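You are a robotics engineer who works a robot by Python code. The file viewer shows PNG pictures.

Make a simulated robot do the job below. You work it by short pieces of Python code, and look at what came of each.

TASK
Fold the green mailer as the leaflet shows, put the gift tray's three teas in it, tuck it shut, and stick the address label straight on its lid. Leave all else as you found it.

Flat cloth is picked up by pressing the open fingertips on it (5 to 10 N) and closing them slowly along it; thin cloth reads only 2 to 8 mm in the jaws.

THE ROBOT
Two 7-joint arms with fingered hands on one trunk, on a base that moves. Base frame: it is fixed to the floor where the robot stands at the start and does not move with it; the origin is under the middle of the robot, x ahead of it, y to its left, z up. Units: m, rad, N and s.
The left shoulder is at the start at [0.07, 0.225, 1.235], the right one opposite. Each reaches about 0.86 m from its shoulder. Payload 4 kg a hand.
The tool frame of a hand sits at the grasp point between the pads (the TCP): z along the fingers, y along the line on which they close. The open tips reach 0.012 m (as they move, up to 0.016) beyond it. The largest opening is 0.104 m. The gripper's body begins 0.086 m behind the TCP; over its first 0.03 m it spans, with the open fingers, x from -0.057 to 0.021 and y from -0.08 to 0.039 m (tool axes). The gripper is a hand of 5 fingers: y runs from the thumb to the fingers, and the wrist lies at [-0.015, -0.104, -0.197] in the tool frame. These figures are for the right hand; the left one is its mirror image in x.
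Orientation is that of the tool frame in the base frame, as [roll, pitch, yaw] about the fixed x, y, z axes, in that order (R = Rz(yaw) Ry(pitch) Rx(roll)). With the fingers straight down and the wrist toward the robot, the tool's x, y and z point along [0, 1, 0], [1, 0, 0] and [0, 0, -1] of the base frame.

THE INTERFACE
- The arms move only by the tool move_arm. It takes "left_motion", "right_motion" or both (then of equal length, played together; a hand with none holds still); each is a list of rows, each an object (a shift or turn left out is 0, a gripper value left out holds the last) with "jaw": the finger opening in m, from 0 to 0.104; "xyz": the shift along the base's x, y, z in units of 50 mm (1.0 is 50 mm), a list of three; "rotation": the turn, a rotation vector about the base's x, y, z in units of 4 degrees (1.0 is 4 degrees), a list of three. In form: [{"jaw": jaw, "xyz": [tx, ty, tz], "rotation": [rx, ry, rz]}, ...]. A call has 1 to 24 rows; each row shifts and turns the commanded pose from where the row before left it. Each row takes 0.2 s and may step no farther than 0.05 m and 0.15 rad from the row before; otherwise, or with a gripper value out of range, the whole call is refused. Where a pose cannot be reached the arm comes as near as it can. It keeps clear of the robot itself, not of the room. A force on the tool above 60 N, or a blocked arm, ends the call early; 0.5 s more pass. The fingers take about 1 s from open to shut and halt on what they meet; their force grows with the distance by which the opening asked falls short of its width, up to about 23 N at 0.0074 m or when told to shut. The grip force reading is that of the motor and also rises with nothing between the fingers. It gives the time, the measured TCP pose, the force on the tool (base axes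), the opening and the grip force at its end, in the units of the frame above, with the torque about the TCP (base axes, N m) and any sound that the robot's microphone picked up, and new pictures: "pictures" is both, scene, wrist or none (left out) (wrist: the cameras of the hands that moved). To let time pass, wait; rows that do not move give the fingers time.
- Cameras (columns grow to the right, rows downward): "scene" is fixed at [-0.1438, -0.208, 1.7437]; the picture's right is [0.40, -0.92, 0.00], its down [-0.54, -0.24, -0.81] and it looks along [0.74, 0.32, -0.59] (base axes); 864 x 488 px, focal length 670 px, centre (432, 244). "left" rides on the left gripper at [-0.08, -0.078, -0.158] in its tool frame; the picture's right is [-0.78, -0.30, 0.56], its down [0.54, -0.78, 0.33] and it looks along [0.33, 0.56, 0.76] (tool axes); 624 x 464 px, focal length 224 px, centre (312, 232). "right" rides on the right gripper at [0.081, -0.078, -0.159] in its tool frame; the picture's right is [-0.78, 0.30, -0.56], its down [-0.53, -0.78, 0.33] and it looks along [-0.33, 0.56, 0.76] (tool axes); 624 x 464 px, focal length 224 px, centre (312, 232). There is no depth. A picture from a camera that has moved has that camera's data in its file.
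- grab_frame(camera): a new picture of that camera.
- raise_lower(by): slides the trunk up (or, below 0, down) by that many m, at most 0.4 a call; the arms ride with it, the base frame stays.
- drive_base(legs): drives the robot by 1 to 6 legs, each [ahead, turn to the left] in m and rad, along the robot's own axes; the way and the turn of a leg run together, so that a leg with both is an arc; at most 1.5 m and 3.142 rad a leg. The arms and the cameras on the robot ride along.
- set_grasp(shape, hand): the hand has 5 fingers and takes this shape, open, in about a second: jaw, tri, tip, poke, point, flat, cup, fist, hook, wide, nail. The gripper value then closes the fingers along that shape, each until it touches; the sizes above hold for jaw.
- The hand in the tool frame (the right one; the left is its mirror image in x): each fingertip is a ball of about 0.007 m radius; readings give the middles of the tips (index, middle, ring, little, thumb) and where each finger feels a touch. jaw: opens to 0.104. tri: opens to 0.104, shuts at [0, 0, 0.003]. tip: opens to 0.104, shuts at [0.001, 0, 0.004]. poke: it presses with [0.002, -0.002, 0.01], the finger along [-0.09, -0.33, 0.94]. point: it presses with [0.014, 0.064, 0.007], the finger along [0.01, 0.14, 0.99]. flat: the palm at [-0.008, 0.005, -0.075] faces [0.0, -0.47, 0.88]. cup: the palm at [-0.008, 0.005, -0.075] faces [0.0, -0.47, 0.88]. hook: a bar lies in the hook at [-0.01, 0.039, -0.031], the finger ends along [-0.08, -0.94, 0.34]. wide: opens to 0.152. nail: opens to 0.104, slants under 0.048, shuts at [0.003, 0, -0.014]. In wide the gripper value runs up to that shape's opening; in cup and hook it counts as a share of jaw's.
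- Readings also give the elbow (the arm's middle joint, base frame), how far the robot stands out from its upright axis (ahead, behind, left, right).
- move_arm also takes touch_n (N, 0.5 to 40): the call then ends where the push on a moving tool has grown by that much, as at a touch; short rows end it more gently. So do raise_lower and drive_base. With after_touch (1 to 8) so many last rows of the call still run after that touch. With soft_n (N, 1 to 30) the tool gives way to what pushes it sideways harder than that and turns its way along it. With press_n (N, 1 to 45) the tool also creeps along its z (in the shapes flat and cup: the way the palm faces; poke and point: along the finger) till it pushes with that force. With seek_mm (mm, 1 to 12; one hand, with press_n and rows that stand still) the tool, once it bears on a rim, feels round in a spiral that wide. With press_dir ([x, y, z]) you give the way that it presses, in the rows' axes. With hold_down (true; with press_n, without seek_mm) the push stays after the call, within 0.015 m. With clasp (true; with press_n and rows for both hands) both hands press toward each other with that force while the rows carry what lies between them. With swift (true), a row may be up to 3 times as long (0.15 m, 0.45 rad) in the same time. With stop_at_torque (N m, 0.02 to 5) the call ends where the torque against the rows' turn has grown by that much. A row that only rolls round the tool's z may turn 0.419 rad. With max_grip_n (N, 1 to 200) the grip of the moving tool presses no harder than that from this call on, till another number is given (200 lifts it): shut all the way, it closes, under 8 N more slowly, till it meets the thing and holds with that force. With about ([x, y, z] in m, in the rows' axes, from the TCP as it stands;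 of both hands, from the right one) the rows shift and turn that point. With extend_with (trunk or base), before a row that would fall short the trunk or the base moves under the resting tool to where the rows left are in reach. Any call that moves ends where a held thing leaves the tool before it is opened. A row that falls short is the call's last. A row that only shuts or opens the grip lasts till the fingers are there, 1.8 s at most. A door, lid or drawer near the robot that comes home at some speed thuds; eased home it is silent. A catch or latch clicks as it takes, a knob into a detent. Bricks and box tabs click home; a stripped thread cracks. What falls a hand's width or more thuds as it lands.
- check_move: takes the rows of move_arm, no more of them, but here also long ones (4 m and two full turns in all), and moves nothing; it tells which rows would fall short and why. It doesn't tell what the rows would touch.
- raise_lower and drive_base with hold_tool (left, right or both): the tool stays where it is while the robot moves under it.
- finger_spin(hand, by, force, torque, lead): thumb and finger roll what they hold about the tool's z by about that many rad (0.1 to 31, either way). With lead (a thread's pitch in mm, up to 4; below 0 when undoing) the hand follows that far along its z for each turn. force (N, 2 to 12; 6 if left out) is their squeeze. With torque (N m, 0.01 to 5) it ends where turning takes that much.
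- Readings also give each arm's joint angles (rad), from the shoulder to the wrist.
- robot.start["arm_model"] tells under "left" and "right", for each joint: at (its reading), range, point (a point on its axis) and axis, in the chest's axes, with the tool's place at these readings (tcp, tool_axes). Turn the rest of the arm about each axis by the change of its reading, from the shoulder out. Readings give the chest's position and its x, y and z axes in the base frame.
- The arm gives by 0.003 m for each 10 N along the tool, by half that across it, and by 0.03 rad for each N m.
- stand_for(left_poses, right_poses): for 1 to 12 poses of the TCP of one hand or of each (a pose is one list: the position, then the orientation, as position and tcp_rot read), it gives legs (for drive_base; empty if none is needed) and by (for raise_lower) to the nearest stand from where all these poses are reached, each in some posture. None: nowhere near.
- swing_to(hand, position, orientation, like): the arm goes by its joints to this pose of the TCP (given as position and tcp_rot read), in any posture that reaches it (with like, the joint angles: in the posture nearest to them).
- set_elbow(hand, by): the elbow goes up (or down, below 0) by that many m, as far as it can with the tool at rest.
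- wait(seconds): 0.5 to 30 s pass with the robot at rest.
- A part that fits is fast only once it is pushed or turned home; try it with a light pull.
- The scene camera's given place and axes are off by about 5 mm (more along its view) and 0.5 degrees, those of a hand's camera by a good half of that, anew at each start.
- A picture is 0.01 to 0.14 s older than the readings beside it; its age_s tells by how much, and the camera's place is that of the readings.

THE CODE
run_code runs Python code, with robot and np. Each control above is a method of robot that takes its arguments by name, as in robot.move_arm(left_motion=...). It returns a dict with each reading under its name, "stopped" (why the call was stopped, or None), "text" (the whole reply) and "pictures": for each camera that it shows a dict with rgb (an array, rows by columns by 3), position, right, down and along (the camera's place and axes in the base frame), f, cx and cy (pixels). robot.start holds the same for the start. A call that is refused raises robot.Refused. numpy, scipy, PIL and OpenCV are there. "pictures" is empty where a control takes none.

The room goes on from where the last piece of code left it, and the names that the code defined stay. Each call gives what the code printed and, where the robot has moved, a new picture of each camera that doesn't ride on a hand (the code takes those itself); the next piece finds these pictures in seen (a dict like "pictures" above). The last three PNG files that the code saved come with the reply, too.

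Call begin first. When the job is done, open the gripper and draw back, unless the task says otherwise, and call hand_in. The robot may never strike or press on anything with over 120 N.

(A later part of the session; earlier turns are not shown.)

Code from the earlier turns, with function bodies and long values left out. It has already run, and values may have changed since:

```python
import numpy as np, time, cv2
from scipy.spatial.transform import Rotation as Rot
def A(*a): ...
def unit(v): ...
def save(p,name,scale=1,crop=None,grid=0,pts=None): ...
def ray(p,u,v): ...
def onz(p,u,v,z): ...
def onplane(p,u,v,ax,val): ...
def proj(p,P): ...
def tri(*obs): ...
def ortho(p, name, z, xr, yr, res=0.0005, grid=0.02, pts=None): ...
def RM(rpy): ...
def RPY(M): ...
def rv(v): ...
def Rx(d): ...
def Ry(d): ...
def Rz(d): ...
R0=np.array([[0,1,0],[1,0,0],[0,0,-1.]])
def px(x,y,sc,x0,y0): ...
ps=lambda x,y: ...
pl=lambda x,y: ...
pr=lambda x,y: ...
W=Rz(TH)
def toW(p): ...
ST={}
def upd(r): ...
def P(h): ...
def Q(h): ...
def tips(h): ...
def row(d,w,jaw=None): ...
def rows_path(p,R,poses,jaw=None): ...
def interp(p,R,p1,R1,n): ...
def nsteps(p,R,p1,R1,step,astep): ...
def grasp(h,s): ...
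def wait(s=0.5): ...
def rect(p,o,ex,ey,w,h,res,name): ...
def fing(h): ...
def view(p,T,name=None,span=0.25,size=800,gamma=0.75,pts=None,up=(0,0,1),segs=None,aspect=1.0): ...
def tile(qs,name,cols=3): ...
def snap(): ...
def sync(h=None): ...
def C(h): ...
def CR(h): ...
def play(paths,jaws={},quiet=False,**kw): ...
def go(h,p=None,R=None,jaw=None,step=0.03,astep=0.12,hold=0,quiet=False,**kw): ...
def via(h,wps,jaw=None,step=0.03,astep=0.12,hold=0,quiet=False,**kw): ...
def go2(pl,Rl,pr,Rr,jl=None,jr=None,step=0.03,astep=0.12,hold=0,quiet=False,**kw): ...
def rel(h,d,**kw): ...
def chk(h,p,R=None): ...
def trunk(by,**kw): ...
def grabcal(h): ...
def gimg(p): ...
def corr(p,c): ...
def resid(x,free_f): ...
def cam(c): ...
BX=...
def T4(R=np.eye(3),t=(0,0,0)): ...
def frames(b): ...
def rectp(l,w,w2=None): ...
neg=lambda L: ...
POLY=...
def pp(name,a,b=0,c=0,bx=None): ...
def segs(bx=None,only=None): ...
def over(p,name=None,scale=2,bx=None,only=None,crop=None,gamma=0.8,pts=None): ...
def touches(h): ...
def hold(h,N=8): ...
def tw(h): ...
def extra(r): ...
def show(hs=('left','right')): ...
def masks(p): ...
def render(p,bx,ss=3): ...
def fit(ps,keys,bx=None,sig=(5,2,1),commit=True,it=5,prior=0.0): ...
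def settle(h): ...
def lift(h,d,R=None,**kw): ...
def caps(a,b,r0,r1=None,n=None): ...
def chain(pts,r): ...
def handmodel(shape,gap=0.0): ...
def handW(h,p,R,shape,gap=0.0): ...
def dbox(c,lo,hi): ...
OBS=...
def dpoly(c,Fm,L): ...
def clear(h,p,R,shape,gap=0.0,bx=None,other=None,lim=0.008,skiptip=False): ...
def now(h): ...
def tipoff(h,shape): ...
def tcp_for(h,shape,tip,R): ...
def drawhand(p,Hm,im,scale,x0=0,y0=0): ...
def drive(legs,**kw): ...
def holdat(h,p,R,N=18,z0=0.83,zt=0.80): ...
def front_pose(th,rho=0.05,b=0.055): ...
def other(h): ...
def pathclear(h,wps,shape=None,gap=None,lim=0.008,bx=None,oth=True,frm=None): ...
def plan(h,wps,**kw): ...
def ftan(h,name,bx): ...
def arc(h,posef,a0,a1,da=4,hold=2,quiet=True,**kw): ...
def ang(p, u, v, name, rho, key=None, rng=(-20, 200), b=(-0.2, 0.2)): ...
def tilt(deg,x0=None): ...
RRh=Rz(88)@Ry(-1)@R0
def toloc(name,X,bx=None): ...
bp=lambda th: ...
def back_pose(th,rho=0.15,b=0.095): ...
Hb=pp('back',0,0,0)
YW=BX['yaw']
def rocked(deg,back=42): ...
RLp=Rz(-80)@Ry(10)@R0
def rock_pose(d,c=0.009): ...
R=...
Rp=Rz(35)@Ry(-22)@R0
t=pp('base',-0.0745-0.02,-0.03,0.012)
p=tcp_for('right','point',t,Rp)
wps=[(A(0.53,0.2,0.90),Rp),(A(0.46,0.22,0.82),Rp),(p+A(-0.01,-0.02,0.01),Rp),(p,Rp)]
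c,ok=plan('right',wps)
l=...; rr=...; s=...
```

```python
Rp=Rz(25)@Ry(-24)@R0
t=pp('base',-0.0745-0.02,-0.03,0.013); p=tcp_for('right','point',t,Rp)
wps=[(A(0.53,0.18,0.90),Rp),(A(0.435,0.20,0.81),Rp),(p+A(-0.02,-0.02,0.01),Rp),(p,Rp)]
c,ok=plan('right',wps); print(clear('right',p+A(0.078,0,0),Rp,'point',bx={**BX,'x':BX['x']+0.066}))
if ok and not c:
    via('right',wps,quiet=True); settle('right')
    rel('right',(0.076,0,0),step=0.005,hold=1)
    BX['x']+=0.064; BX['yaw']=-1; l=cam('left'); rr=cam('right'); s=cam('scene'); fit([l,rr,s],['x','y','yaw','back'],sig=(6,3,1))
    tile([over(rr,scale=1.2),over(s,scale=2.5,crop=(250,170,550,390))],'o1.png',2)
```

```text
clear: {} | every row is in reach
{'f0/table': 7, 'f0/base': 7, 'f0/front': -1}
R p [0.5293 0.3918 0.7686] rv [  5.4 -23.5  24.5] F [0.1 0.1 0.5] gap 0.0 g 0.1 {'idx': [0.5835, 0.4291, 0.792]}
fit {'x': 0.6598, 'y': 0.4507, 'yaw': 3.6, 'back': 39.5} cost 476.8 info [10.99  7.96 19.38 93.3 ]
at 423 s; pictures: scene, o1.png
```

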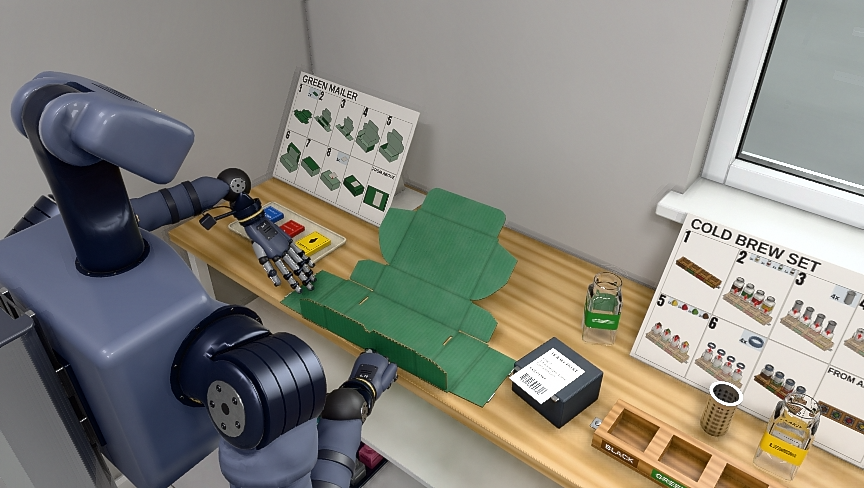

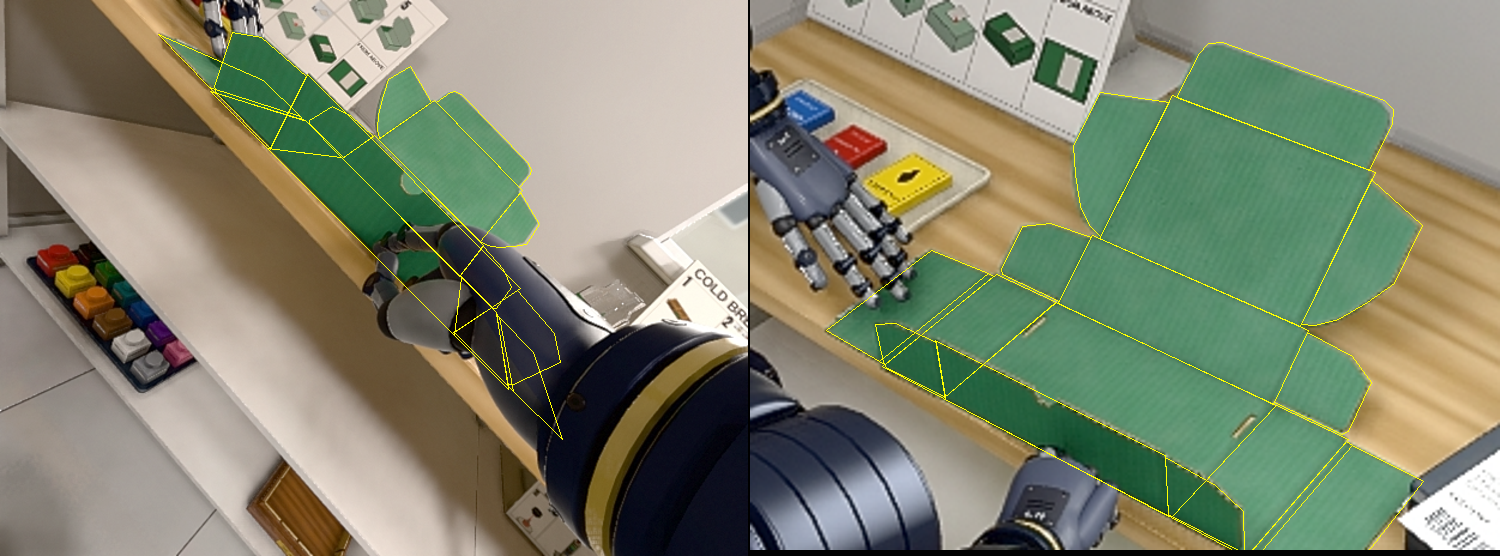

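```python
rel('right',(-0.015,0,0),quiet=True)
t=pp('base',-0.0745-0.018,0.085,0.013); go('right',tcp_for('right','point',t,Rp),Rp,quiet=True,hold=1); settle('right')
rel('right',(0.019,0,0),step=0.003,hold=1)
rel('right',(-0.03,0,0),quiet=True)
BX['yaw']=1; l=cam('left'); rr=cam('right'); s=cam('scene'); fit([l,rr,s],['x','y','yaw','back'],sig=(6,3,1))
b0={**BX,'back':0,'lid':0}
def back_pose(th,rho=0.15,b=0.085):
    bx={**b0,'back':th}; t=pp('back',rho,b,-0.009,bx)
    R=Ry(np.interp(th,[40,80,130],[0,-5,-40]))@Rz(np.interp(th,[40,80],[-80,-100]))@Ry(np.interp(th,[40,80],[-50,-40]))@R0
    return tcp_for('left','point',t,R),R,bx
RRs=Rz(12)@R0; ph=pp('base',0.0,-0.222,0.012); oh=handW('right',ph,RRs,'jaw',0.1)
for th in (35,40,60,80,100,115,130):
    p,R,bx=back_pose(th); bb={**bx,'back':max(th,40)-2,'lid':5}; print(th,np.round(p+R@A(.015,-.104,-.197),3),clear('left',p,R,'point',bx=bb,other=oh,lim=0.01),clear('right',ph,RRs,'jaw',0.1,bx=bb,lim=0.01))
```

```text
R p [0.5356 0.4931 0.7678] rv [  5.3 -23.9  25. ] F [-0.1  0.2 -0.3] gap 0.0 g 0.0 
fit {'x': 0.6696, 'y': 0.4546, 'yaw': 1.3, 'back': 39.2} cost 373.2 info [ 8.13  6.71 17.87 86.38]
35 [0.853 0.803 0.859] {'palm/leaf': 9, 'f0/lid': 4, 'f0/wl': 4} {'f1/table': 2, 'f3/disp': 6, 'f1/ir': 0}
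40 [0.846 0.803 0.87 ] {'f0/lid': -7, 'f0/wl': -7} {'f1/table': 2, 'f3/disp': 6, 'f1/ir': 0}
60 [0.852 0.8   0.93 ] {'f0/lid': -3, 'f0/wl': -3} {'f1/table': 2, 'f3/disp': 6, 'f1/ir': 0}
80 [0.845 0.787 0.977] {'f0/lid': 2, 'f0/wl': 3} {'f1/table': 2, 'f3/disp': 6, 'f1/ir': 0}
100 [0.779 0.786 0.996] {'f0/lid': 2, 'f0/wl': 4} {'f1/table': 2, 'f3/disp': 6, 'f1/ir': 0}
115 [0.728 0.785 0.995] {'f0/lid': 2, 'f0/wl': 5} {'f1/table': 2, 'f3/disp': 6, 'f1/ir': 0}
130 [0.679 0.784 0.982] {'f0/lid': 2, 'f0/wl': 6} {'f1/table': 2, 'f3/disp': 6, 'f1/ir': 0}
at 428 s; pictures: scene
```

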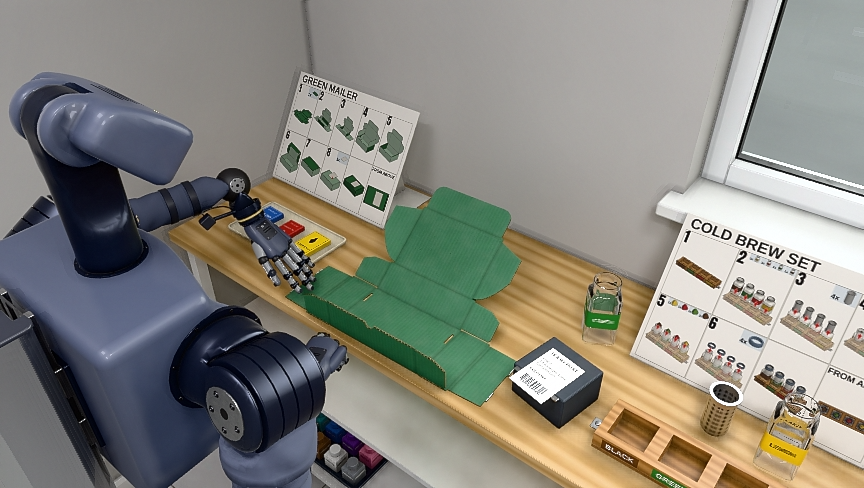

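```python
wps=[(A(0.47,0.22,0.82),Rp),(A(0.53,0.18,0.90),Rp),(A(0.60,0.20,0.92),RRs)]
c,ok=plan('right',wps)
if ok and not c:
    via('right',wps,quiet=True)
    go('left',A(0.64,0.80,0.90),Rz(-75)@R0,quiet=True)
    drive([[0.13,0]],hold_tool='both'); trunk(-0.03,hold_tool='both'); show()
    grasp('right','jaw'); grasp('left','point')
    print(chk('right',[(ph+A(0,0,0.08),RRs),(ph,RRs)]))
    def back_pose(th,rho=0.14,b=0.085):
        bx={**b0,'back':th}; t=pp('back',rho,b,-0.009,bx)
        R=Ry(np.interp(th,[40,80,130],[0,-5,-40]))@Rz(np.interp(th,[40,85],[-76,-98]))@Ry(np.interp(th,[40,80],[-50,-40]))@R0
        return tcp_for('left','point',t,R),R,bx
    p,R,_=back_pose(31)
    wps=[(p+A(-0.02,0.10,0.06),R),(p+A(-0.015,0.09,0.01),R),(p,R)]
    plan('left',wps); print(chk('left',wps+[back_pose(th)[:2] for th in (40,55,70,85,100,115,130)]))
```

```text
clear: {} | every row is in reach
robot [0.1968 0.435 ] -0.1 None
L p [0.6409 0.7993 0.8998] rv [  0.2  -0.1 -75.3] F [ 0.8 -0.2  0.2] gap 0.0 g 0.0 
R p [0.5995 0.1986 0.9204] rv [-0.2 -0.3 12.3] F [ 0.6 -0.6  0. ] gap 0.0 g 0.1 
every row is in reach
clear: {'cuff/tray': (3, 2), 'f0/lid': (6, 2), 'f0/wl': (6, 2)} | left hand would fall short: row 1, 2, 3 (row 1: the arm is stretched; short by 0.003 m and 0.017 rad; the last pose is in reach with the trunk moved by -0.05 m; with extend_with the robot looks for a place from which the rows are in reach)
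left hand would fall short: row 1, 2, 3 (row 1: the arm is stretched; short by 0.003 m and 0.017 rad; another posture of the arm reaches the last pose; with extend_with the robot looks for a place from which the rows are in reach)
at 439 s; pictures: scene
```

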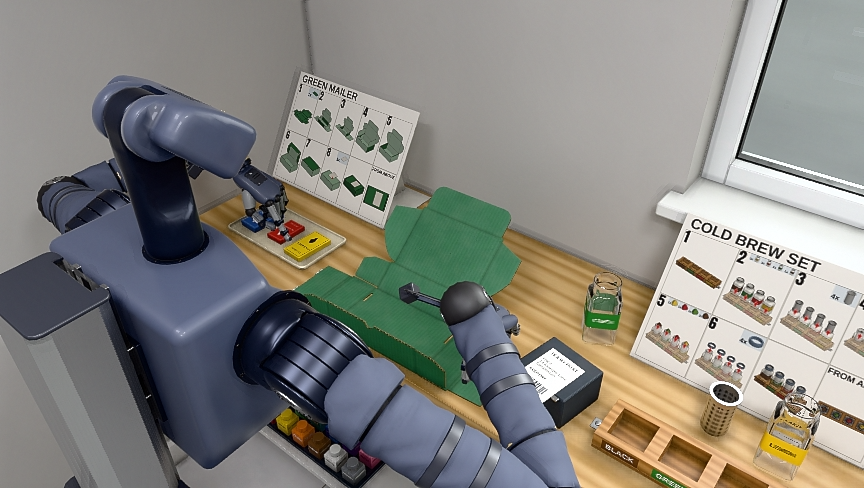

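```python
drive([[0.06,0]]); show()
OBS['tray']=((0.675,0.742,0.78),(0.835,1.03,0.805))
def back_pose(th,rho=0.145,b=0.088):
    bx={**b0,'back':th}; t=pp('back',rho,b,-0.009,bx)
    R=Ry(np.interp(th,[40,80,130],[0,-5,-40]))@Rz(np.interp(th,[40,85],[-76,-98]))@Ry(np.interp(th,[40,80],[-43,-40]))@R0
    return tcp_for('left','point',t,R),R,bx
print(chk('right',[(ph+A(0,0,0.08),RRs),(ph,RRs)]))
p,R,_=back_pose(32)
wps=[(p+A(-0.03,0.09,0.06),R),(p+A(-0.015,0.08,0.012),R),(p,R)]
plan('left',wps); print(chk('left',wps+[back_pose(th)[:2] for th in (40,55,70,85,100,115,130)]))
```

```text
robot [0.2579 0.4332] -0.3 None
L p [0.7    0.7994 0.9015] rv [  0.2  -0.1 -75.3] F [0.6 1.  0.5] gap 0.0 g 0.0 
R p [0.6598 0.1988 0.9205] rv [-0.2 -0.3 12.3] F [-0.1  0.4 -0.2] gap 0.1027 g 0.1 
every row is in reach
clear: {'f0/lid': (3, 2), 'f0/wl': (3, 2)} | every row is in reach
every row is in reach
at 440 s; pictures: scene
```

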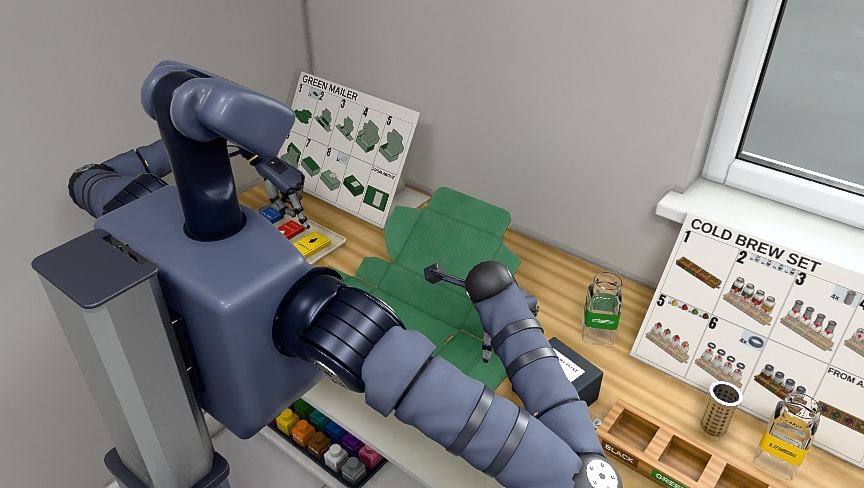

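```python
go('right',ph+A(0,0.004,0.10),RRs,quiet=True)
holdat('right',ph+A(0,0.004,0),RRs,22,z0=0.82)
via('left',wps,step=0.02,quiet=True); settle('left'); show('left'); print(ST['left']['el'])
arc('left',back_pose,32,60,da=3); show()
arc('left',back_pose,60,88,da=3); show()
BX.update(back=86,lid=5); l=cam('left'); rr=cam('right'); s=cam('scene'); fit([l,rr,s],['x','y','yaw','back','lid','wl'],sig=(6,3,1))
tile([over(l,scale=1.2),over(rr,scale=1.2)],'o1.png',2)
```

```text
R p [0.6771 0.2379 0.7937] rv [ 0.3 -0.3 12.4] F [-0.8 -0.2  0.3] gap 0.1027 g 0.0 {'mid': [0.7389, 0.2412, 0.7816]}
    stopped in row 6 (right hand): the force on the tool changed by as much as was asked 
R p [0.6774 0.2383 0.792 ] rv [ 0.  -1.9 12.5] F [-4.7 -1.3 22.7] gap 0.1024 g 0.0 {'mid': [0.7396, 0.2423, 0.7824], 'thumb': [0.6193, 0.2252, 0.7824]}
L p [0.8705 0.5956 0.8065] rv [-28.5 -36.7 -72. ] F [ 0.9  1.  -0.5] gap 0.0002 g 0.1 
[0.5334 0.7891 0.9325]
L p [0.8337 0.5941 0.8613] rv [-29.3 -34.8 -82.5] F [ 0.9  0.6 -0.4] gap 0.0002 g 0.0 {'idx': [0.8145, 0.5579, 0.9179]}
R p [0.6766 0.2388 0.7923] rv [-0.  -1.8 12.5] F [-6.3 -3.  21.8] gap 0.0936 g 0.0 {'mid': [0.74, 0.2434, 0.7825], 'thumb': [0.6125, 0.2279, 0.7838]}
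L p [0.7825 0.5907 0.8904] rv [-25.5 -36.9 -97. ] F [ 1.1  1.1 -1.1] gap 0.0002 g 0.1 {'idx': [0.7489, 0.5563, 0.9365]}
R p [0.6766 0.2387 0.7923] rv [ 0.  -1.7 12.5] F [-5.1 -2.2 22.1] gap 0.0938 g 0.1 {'mid': [0.739, 0.243, 0.7826], 'thumb': [0.6134, 0.2278, 0.783]}
fit {'x': 0.6685, 'y': 0.4511, 'yaw': 1.5, 'back': 85.0, 'lid': 4.8, 'wl': 28.8} cost 986.1 info [66.16 23.91 89.84 90.8  41.28  3.14]
at 461 s; pictures: scene, o1.png
```

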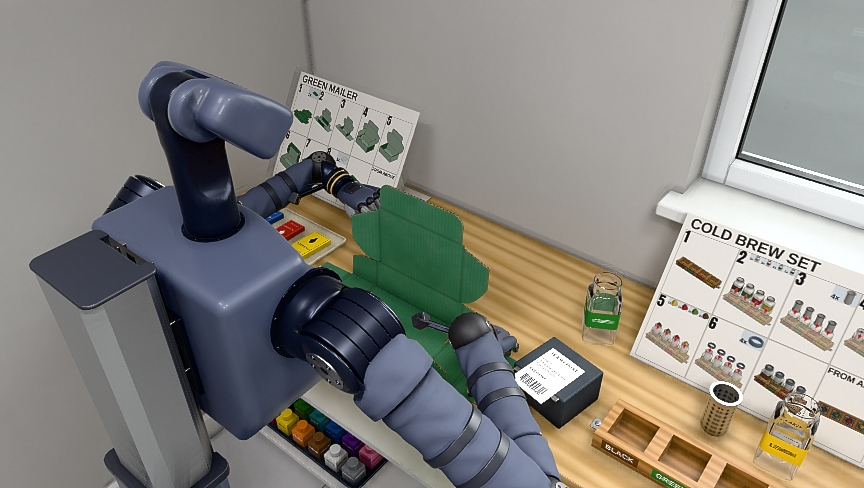

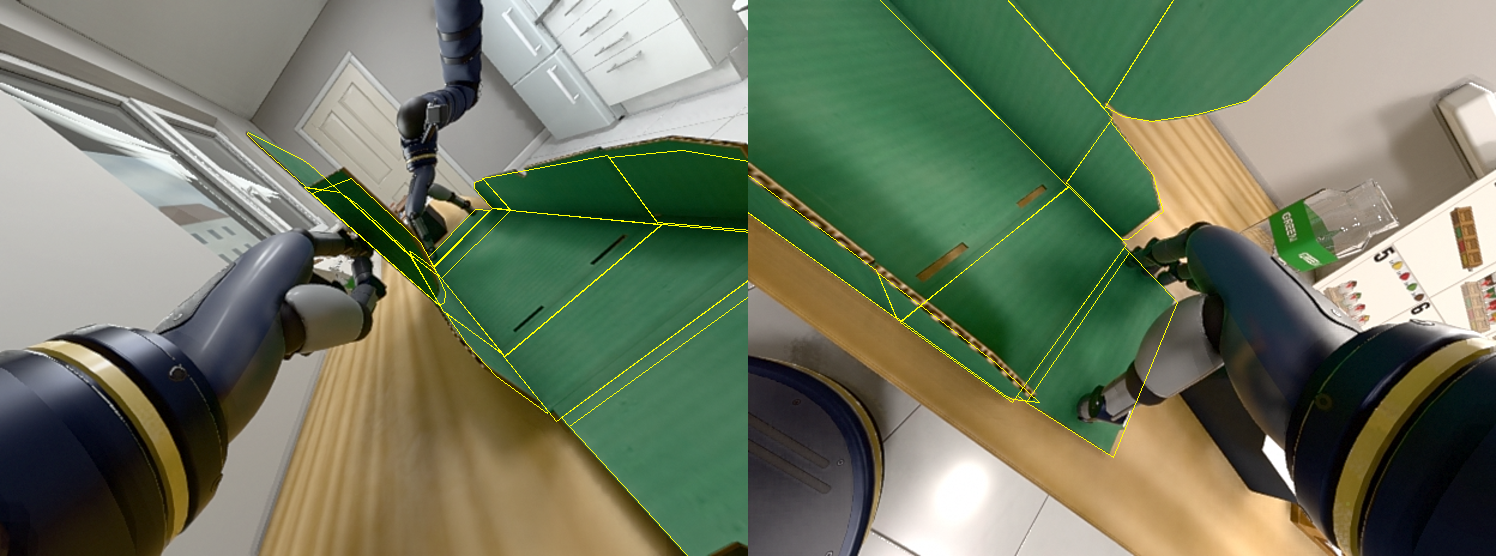

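```python
arc('left',back_pose,88,127,da=3); show()
BX.update(back=124,lid=5,front=93); l=cam('left'); rr=cam('right'); s=cam('scene'); fit([l,rr,s],['x','y','yaw','back','lid'],sig=(6,3,1)); i1=over(rr,scale=1.2)
arc('left',back_pose,127,72,da=4); show('left')
BX.update(back=88,lid=0); l=cam('left'); rr=cam('right'); s=cam('scene'); fit([l,rr,s],['back','lid','wl'],sig=(6,3,1))
tile([i1,over(rr,scale=1.2)],'o1.png',2)
```

```text
L p [0.7025 0.5882 0.8819] rv [  -2.3  -56.2 -103.7] F [ 1.7 -0.4  0.7] gap 0.0002 g 0.1 {'idx': [0.6583, 0.5403, 0.8988]}
R p [0.6766 0.2379 0.7929] rv [ 0.  -1.7 12.6] F [-3.5 -1.7 21.5] gap 0.094 g 0.1 {'mid': [0.7394, 0.2433, 0.7838], 'thumb': [0.6139, 0.2269, 0.7832]}
fit {'x': 0.6674, 'y': 0.4546, 'yaw': 1.7, 'back': 123.2, 'lid': 5.5} cost 559.9 info [ 78.24  31.81  97.71 325.75 201.96]
L p [0.8124 0.5929 0.8759] rv [-29.7 -34.5 -88.7] F [-0.1  0.3  0.1] gap 0.0961 g 0.1 
fit {'back': 91.9, 'lid': 1.9, 'wl': 28.6} cost 718.1 info [104.59  52.28   9.17]
at 476 s; pictures: scene, o1.png
```

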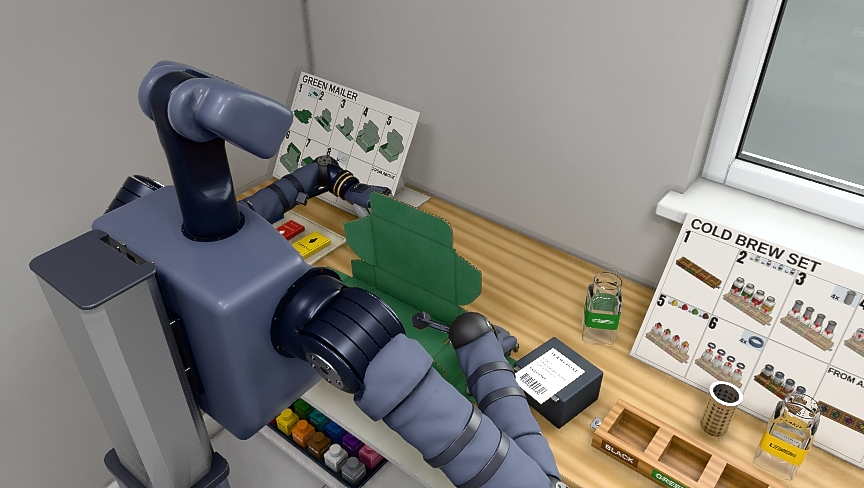

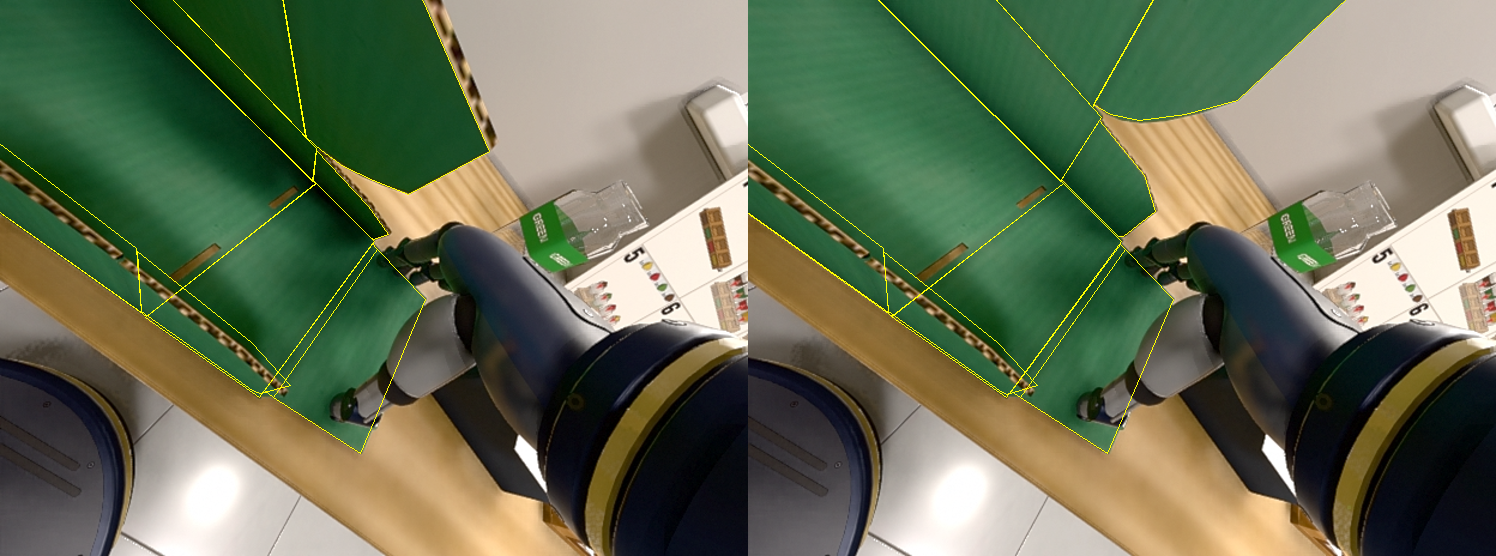

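```python
lib8=r'''
def shoulder(h):
    r=ST['r']; c=np.array(r['chest position']); ax=np.array(r['chest axes'])
    return W.T@(c+0.0698*ax[0]+(0.225 if h=='left' else -0.225)*ax[1])
def Rypr(yaw,pit,roll): return Rz(yaw)@Ry(pit)@Rx(roll)@R0
def clearN(h,ps,Rs,shape,gap,bx,oth=None,skip=2,ignore=(),skipf='f0'):
    Hm=dict(handmodel(shape,gap))
    for f in ([skipf] if isinstance(skipf,str) else skipf):
        if skip: Hm[f]=Hm[f][:-skip]
    S=np.vstack(list(Hm.values())); c0=S[:,:3]*(A(-1,1,1) if h=='left' else 1); r=np.tile(S[:,3],len(ps))
    c=(np.einsum('nij,kj->nki',Rs,c0)+ps[:,None]).reshape(-1,3); d=np.full(len(c),1.)
    for n,(lo,hi) in OBS.items():
        if n not in ignore: d=np.minimum(d,dbox(c,lo,hi)-r-(0 if n=='table' else 0.004))
    F=frames(bx)
    for n,L in POLY.items():
        if n not in ignore: d=np.minimum(d,dpoly(c,F[n],L)-r-0.001)
    if oth is not None:
        v=np.vstack([x[::2] for x in oth.values()]); near=np.linalg.norm(c-v[:,:3].mean(0),axis=1)<0.25
        if near.any(): d[near]=np.minimum(d[near],(np.linalg.norm(c[near][:,None]-v[None,:,:3],axis=2)-v[None,:,3]).min(1)-r[near]-0.015)
    return d.reshape(len(ps),-1).min(1)
def dp(h,shape,states,yaws,pits,rolls,gap=0.0,oth=None,cap=0.010,wrot=1.0,off=None,skip=2,ignore=(),pref=None):
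    G=[(y,p,r) for y in yaws for p in pits for r in rolls]; Rs=np.array([Rypr(*g) for g in G]); off=tipoff(h,shape) if off is None else off
    q=Rot.from_matrix(Rs).as_quat(); D=2*np.arccos(np.clip(abs(q@q.T),0,1)); sh=shoulder(h); wr=A(0.015 if h=='left' else -0.015,-0.104,-0.197)
    cost=[];cl=[]
    for bx,t in states:
        ps=t-Rs@off; d=clearN(h,ps,Rs,shape,gap,bx,oth,skip,ignore); wd=np.linalg.norm(ps+Rs@wr-sh,axis=1)
        c=(np.maximum(cap-d,0)/0.006)**2+(np.maximum(wd-0.60,0)/0.01)**2+(np.maximum(0.27-wd,0)/0.01)**2
        if pref is not None: c=c+0.1*((np.array(G)-np.array(pref))**2).sum(1)/30**2
        cost.append(c); cl.append(d)
    acc=cost[0]; back=[]
    for c in cost[1:]:
        M=acc[:,None]+wrot*(D/0.35)**2; back.append(M.argmin(0)); acc=M.min(0)+c
    i=int(acc.argmin()); idx=[i]
    for b in back[::-1]: i=int(b[i]); idx.append(i)
    idx=idx[::-1]; print('dp',[(G[i],int(round(cl[k][i]*1000))) for k,i in enumerate(idx)])
    return np.array([G[i] for i in idx],float)
def mkpose(h,shape,statef,angs,Gs,off=None):
    off=tipoff(h,shape) if off is None else off
    def f(a):
        bx,t=statef(a); R=Rypr(*[np.interp(a,angs,Gs[:,k]) for k in range(3)]); return t-R@off,R,bx
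    return f
def look(keys,sig=(5,2,1),cams=('left','right','scene'),out='o1.png',commit=True):
    global l,rr,s
    l=cam('left'); rr=cam('right'); s=cam('scene'); D=dict(left=l,right=rr,scene=s)
    if keys: fit([D[c] for c in cams],keys,sig=sig,commit=commit)
    if out: tile([over(l,scale=1.25),over(rr,scale=1.25)],out,2)
'''
open('lib8.py','w').write(lib8); exec(lib8)
BX['front']=90
def earstate(name,rho=0.052,hgt=0.024):
    sg=1 if name in('ebr','efl') else -1; b0=dict(BX)
    def f(a):
        bx={**b0,name:a}; return {**b0,name:max(a,b0[name])},pp(name,rho,sg*hgt,-0.0085,bx)
    return f
angs=[-12,0,20,40,60,80,100,115,130]
t0=time.time()
for nm in ('ebl','efl'):
    sf=earstate(nm); Gs=dp('left','point',[sf(a) for a in angs],range(-130,-10,10),(-30,-20,-10,0,10),(-20,0,20),oth=now('right'),pref=(-70,-15,0))
print(time.time()-t0)
```

```text
dp [((-90, -20, -20), 13), ((-90, -20, -20), 4), ((-90, -20, -20), 7), ((-90, -20, -20), 8), ((-80, -20, -20), 8), ((-70, -20, -20), 8), ((-60, -20, -20), 8), ((-50, -20, -20), 8), ((-50, -20, -20), 6)]
dp [((-60, -30, 20), 18), ((-60, -30, 20), 7), ((-60, -30, 20), 9), ((-70, -30, 20), 9), ((-80, -30, 20), 10), ((-90, -30, 20), 9), ((-100, -30, 20), 9), ((-110, -30, 20), 8), ((-110, -30, 20), 7)]
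4.607274532318115
at 476 s; pictures: none, as the robot has not moved
```

```python
sf=earstate('ebl'); Gs=dp('left','point',[sf(a) for a in angs],range(-130,-10,10),(-30,-20,-10,0,10),(-20,0,20),oth=now('right'),pref=(-70,-15,0))
pf=mkpose('left','point',sf,angs,Gs)
p,R,_=pf(-12)
wps=[(C('left')+A(0,0.07,0),None),(p+A(0.01,0.02,0.06),R),(p,R)]
c,ok=plan('left',wps); t=chk('left',[(w[0],CR('left') if w[1] is None else w[1]) for w in wps]+[pf(a)[:2] for a in angs[1:]]); print(t)
if 'every' in t and all(v[0]>2 for v in c.values()):
    via('left',wps,step=0.02,quiet=True); settle('left')
    arc('left',pf,-12,45,da=4); show('left'); BX['ebl']=43; look(None); i1=over(l,scale=1.25)
    arc('left',pf,45,90,da=4); show('left'); BX['ebl']=88; look(None); i2=over(l,scale=1.25)
    tile([i1,i2],'o1.png')
```

```text
dp [((-90, -20, -20), 13), ((-90, -20, -20), 4), ((-90, -20, -20), 7), ((-90, -20, -20), 8), ((-80, -20, -20), 8), ((-70, -20, -20), 8), ((-60, -20, -20), 8), ((-50, -20, -20), 8), ((-50, -20, -20), 6)]
clear: {} | every row is in reach
every row is in reach
L p [0.7147 0.6694 0.7799] rv [-31.2  -0.8 -89.1] F [0.6 0.8 0.2] gap 0.0961 g 0.2 {'idx': [0.6971, 0.6066, 0.8041]}
L p [0.6726 0.6355 0.7782] rv [-29.4  -6.6 -67.1] F [ 0.4  0.3 -0.5] gap 0.0961 g 0.0 {'idx': [0.6811, 0.5706, 0.8028]}
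at 496 s; pictures: scene, o1.png
```

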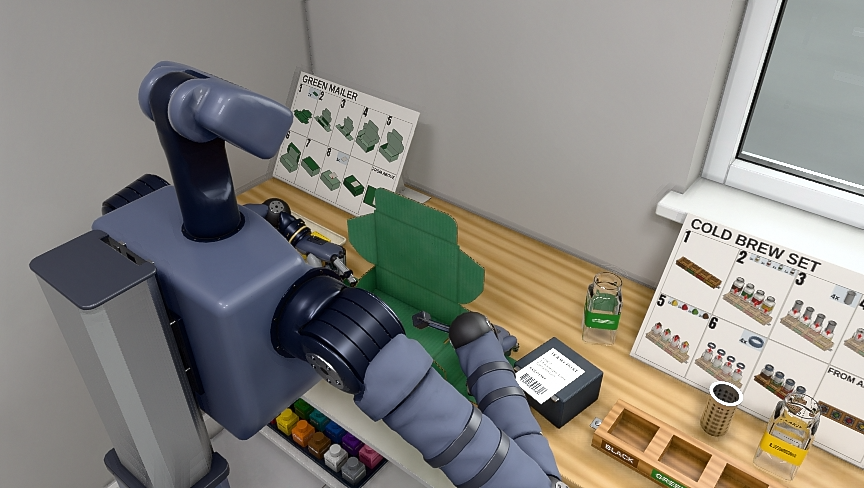

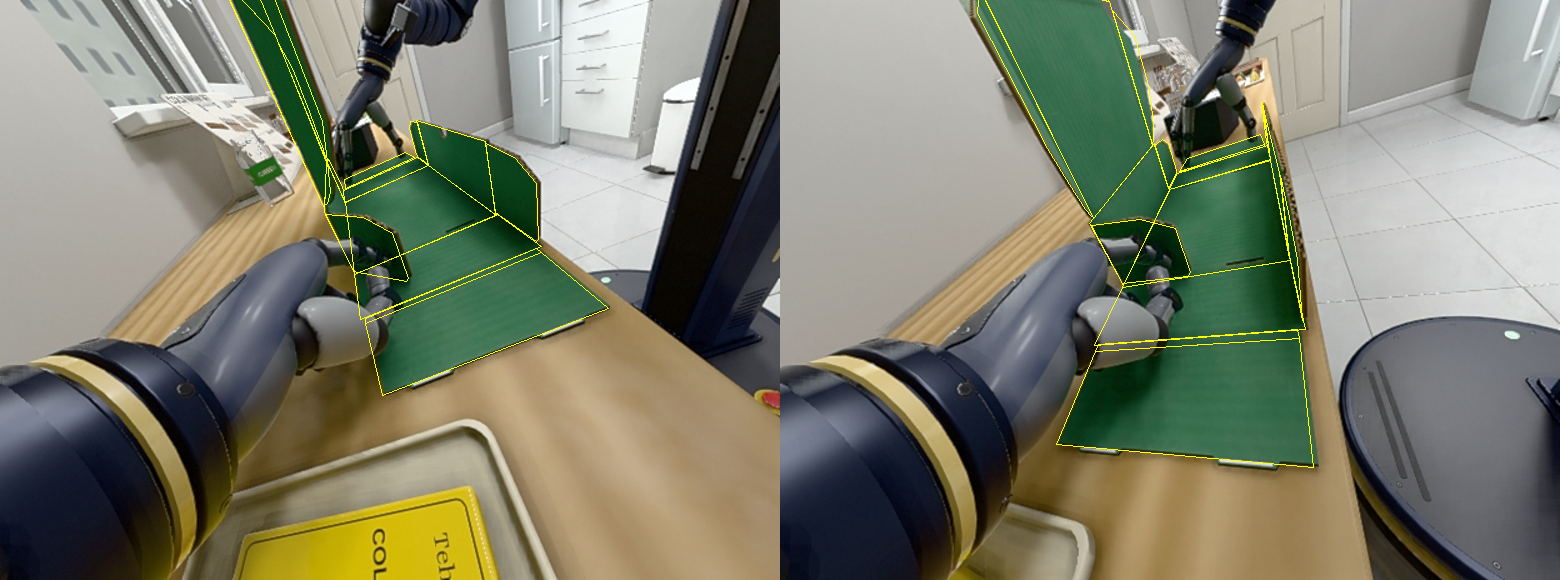

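```python
arc('left',pf,90,130,da=4); show('left'); BX['ebl']=128; look(None,out=None); i1=over(l,scale=3,crop=(200,100,460,300))
arc('left',pf,130,65,da=6); show('left'); BX['ebl']=90; look(['x','y','yaw','back','lid','wl'],out=None); i2=over(l,scale=3,crop=(200,100,460,300))
q=view(rr,pp('ebl',0.035,-0.03),span=0.2,size=600,segs=segs(only=['ebl','base']))
tile([i1,i2,q],'o1.png',2)
```

```text
L p [0.664  0.5938 0.7799] rv [-27.2 -10.1 -52.8] F [ 0.6  1.7 -0.9] gap 0.0961 g 0.0 {'idx': [0.6966, 0.5362, 0.8024]}
L p [0.6923 0.6561 0.7796] rv [-30.1  -3.6 -79.6] F [-0.1  0.1 -0.1] gap 0.0961 g 0.1 
fit {'x': 0.6666, 'y': 0.4546, 'yaw': 1.9, 'back': 88.2, 'lid': -1.0, 'wl': 20.6} cost 638.6 info [ 57.11  34.58  78.38 103.5   48.55  15.86]
at 509 s; pictures: scene, o1.png
```

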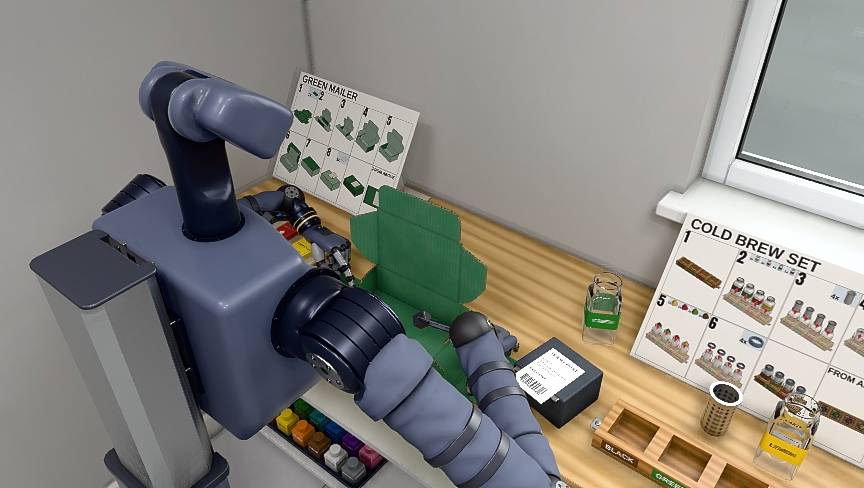

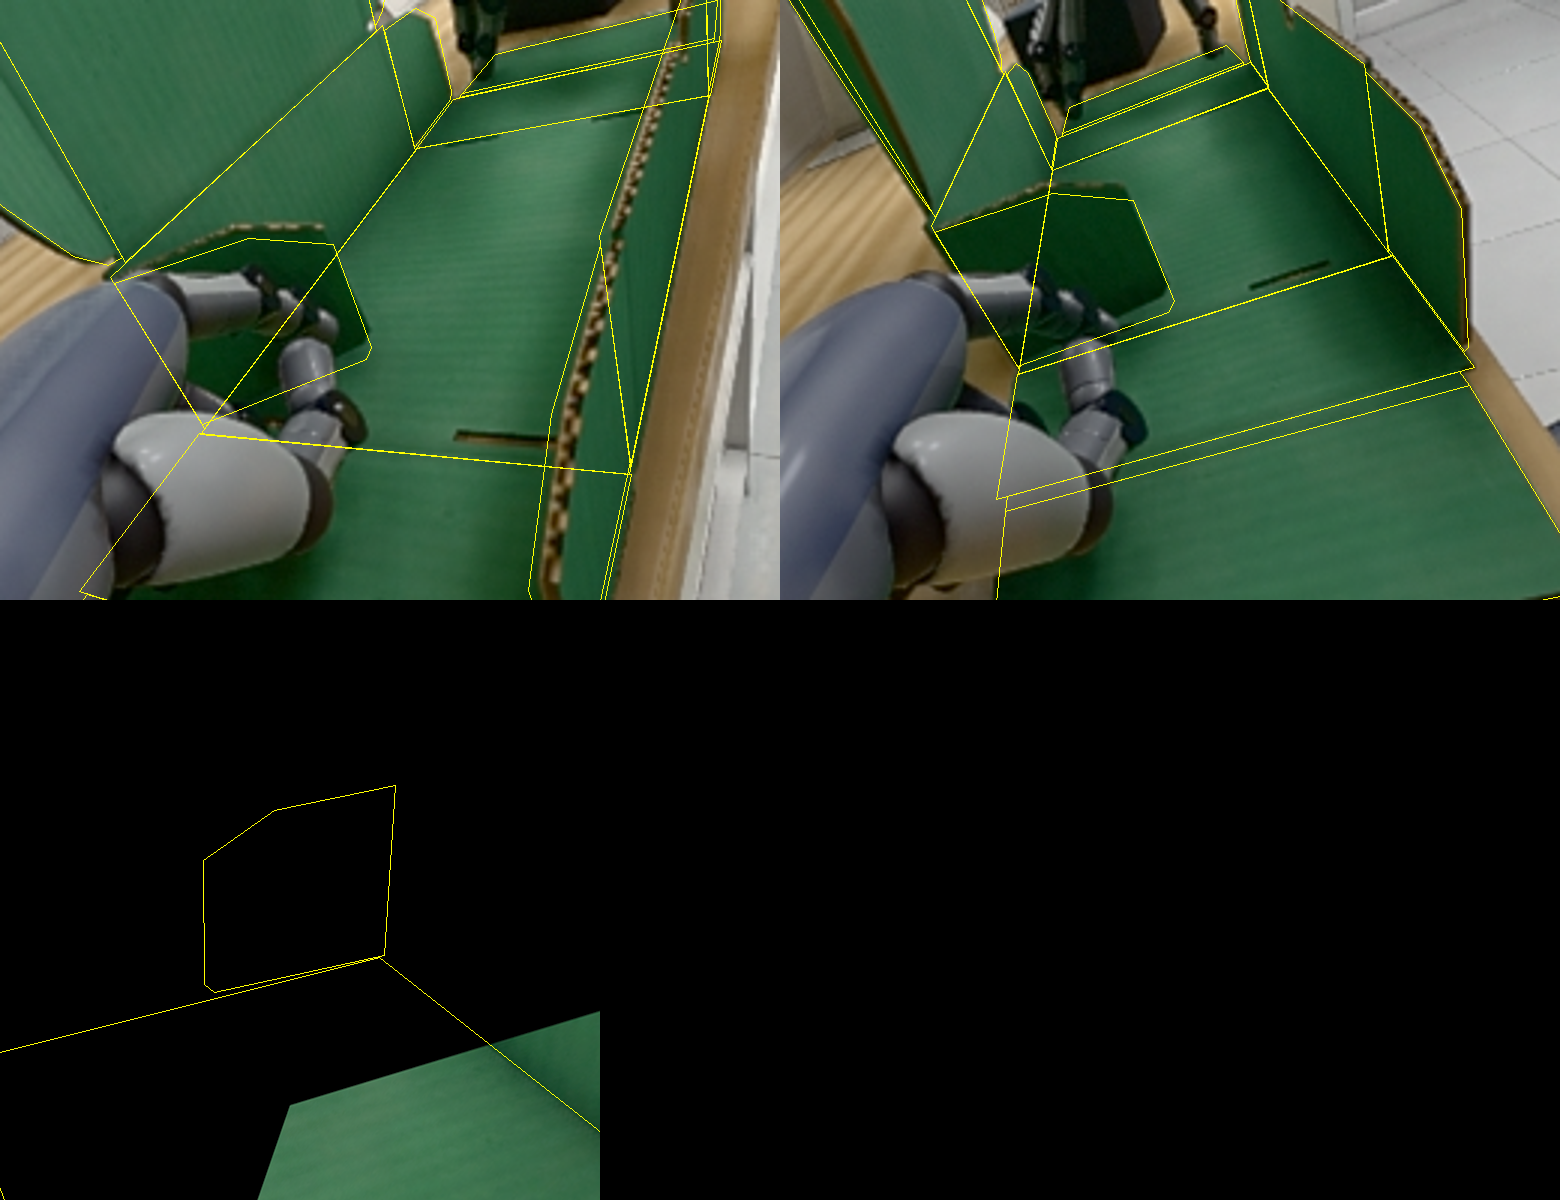

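```python
BX.update(ebl=93,wl=27)
def do_ear(h,nm,yaws,pref,amax=130,pre=None):
    sf=earstate(nm); Gs=dp(h,'point',[sf(a) for a in angs],yaws,(-30,-20,-10,0,10),(-20,0,20),oth=now(other(h)),pref=pref)
    pf=mkpose(h,'point',sf,angs,Gs); p,R,_=pf(-12); sg=1 if h=='left' else -1
    wps=(pre or [(C(h)+A(0,sg*0.02,0.085),CR(h))])+[(p+A(0,sg*0.02,0.085),R),(p,R)]
    c,ok=plan(h,wps); t=chk(h,wps+[pf(a)[:2] for a in angs[1:]]); print(t)
    if 'every' in t and all(v[0]>2 for v in c.values()):
        via(h,wps,step=0.02,quiet=True); settle(h)
        arc(h,pf,-12,60,da=4); show(h)
        arc(h,pf,60,amax,da=4); show(h)
        arc(h,pf,amax,65,da=6); BX[nm]=92
        return True
if do_ear('left','efl',range(-130,-10,10),(-70,-15,0)):
    wps=[(C('left')+A(0,0.02,0.085),CR('left')),(A(0.66,0.62,0.90),Rz(-30)@Ry(5)@R0)]
    c,ok=plan('left',wps)
    if ok and not c: via('left',wps,quiet=True,hold=1)
    look(['x','y','yaw','back','lid','wl','front'])
```

```text
dp [((-60, -30, 20), 18), ((-60, -30, 20), 7), ((-60, -30, 20), 9), ((-70, -30, 20), 9), ((-80, -30, 20), 10), ((-90, -30, 20), 9), ((-100, -30, 20), 9), ((-100, -30, 20), 7), ((-100, -30, 20), 5)]
clear: {} | every row is in reach
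every row is in reach
L p [0.6295 0.6576 0.7779] rv [ -4.4 -37.8 -72.2] F [-0.2  0.7  0.5] gap 0.0961 g 0.0 {'idx': [0.6325, 0.593, 0.8053]}
L p [0.6551 0.5917 0.7766] rv [-11.6 -37.9 -91.3] F [-0.2  0.5 -0.8] gap 0.0004 g 0.1 {'idx': [0.6282, 0.5315, 0.7989]}
clear: {'palm/wl': (6, 1)} | every row is in reach
fit {'x': 0.6689, 'y': 0.4554, 'yaw': 1.5, 'back': 86.6, 'lid': 1.7, 'wl': 33.6, 'front': 81.5} cost 643.0 info [70.96 24.16 86.77 60.84 32.03  2.23 77.72]
at 534 s; pictures: scene, o1.png
```

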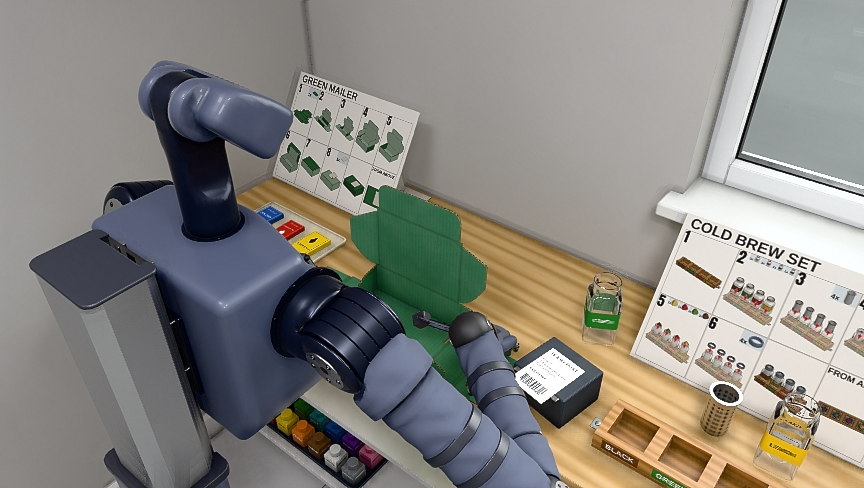

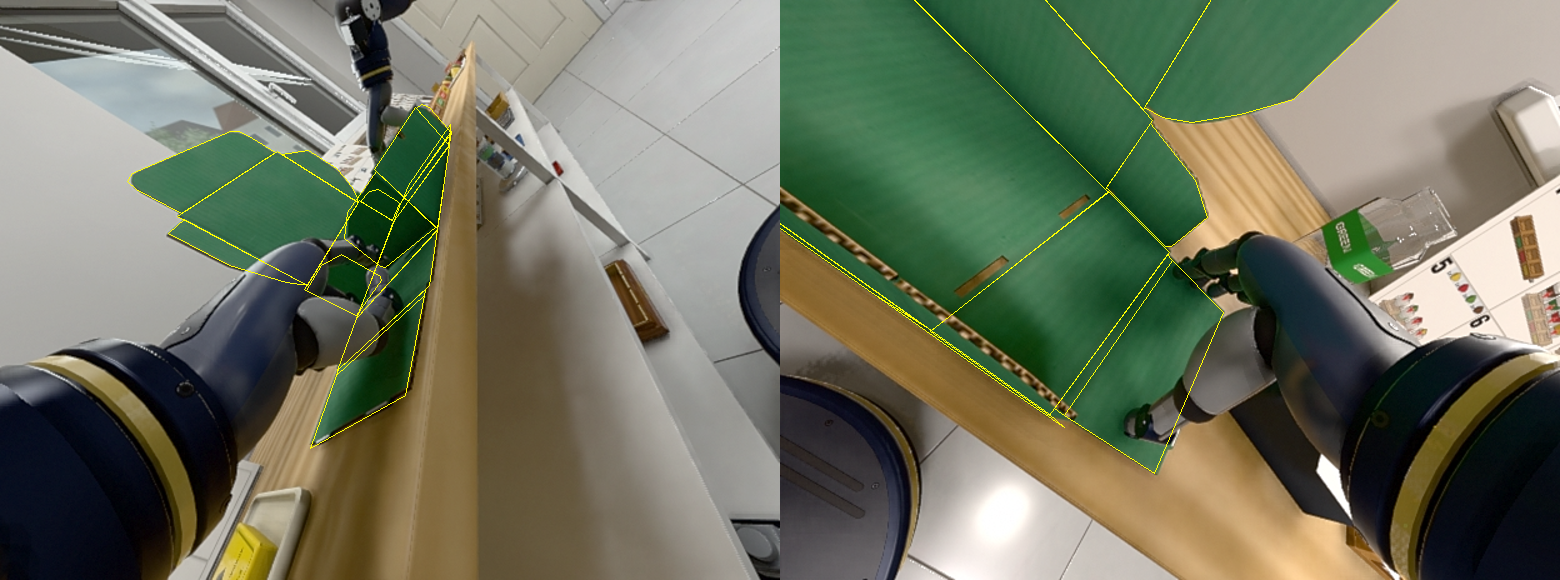

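```python
BX.update(front=88,wl=29)
wps=[(C('left')+A(0,0.02,0.085),CR('left')),(A(0.65,0.65,0.89),Rz(-35)@Ry(8)@R0)]
c,ok=plan('left',wps)
if ok and not c: via('left',wps,quiet=True,hold=1)
look(['x','y','yaw','back','lid','wl'],out=None)
tile([view(l,pp('base',0,0.11,0.03),span=0.2,size=800,up=(1,0,0)),view(l,pp('base',0,0.11,0.03),span=0.2,size=800,up=(1,0,0),segs=segs())],'o1.png')
```

```text
clear: {} | every row is in reach
fit {'x': 0.6681, 'y': 0.4539, 'yaw': 1.7, 'back': 87.7, 'lid': -0.6, 'wl': 31.0} cost 844.4 info [53.02 35.36 65.31 63.38 33.04  2.16]
at 542 s; pictures: scene, o1.png
```

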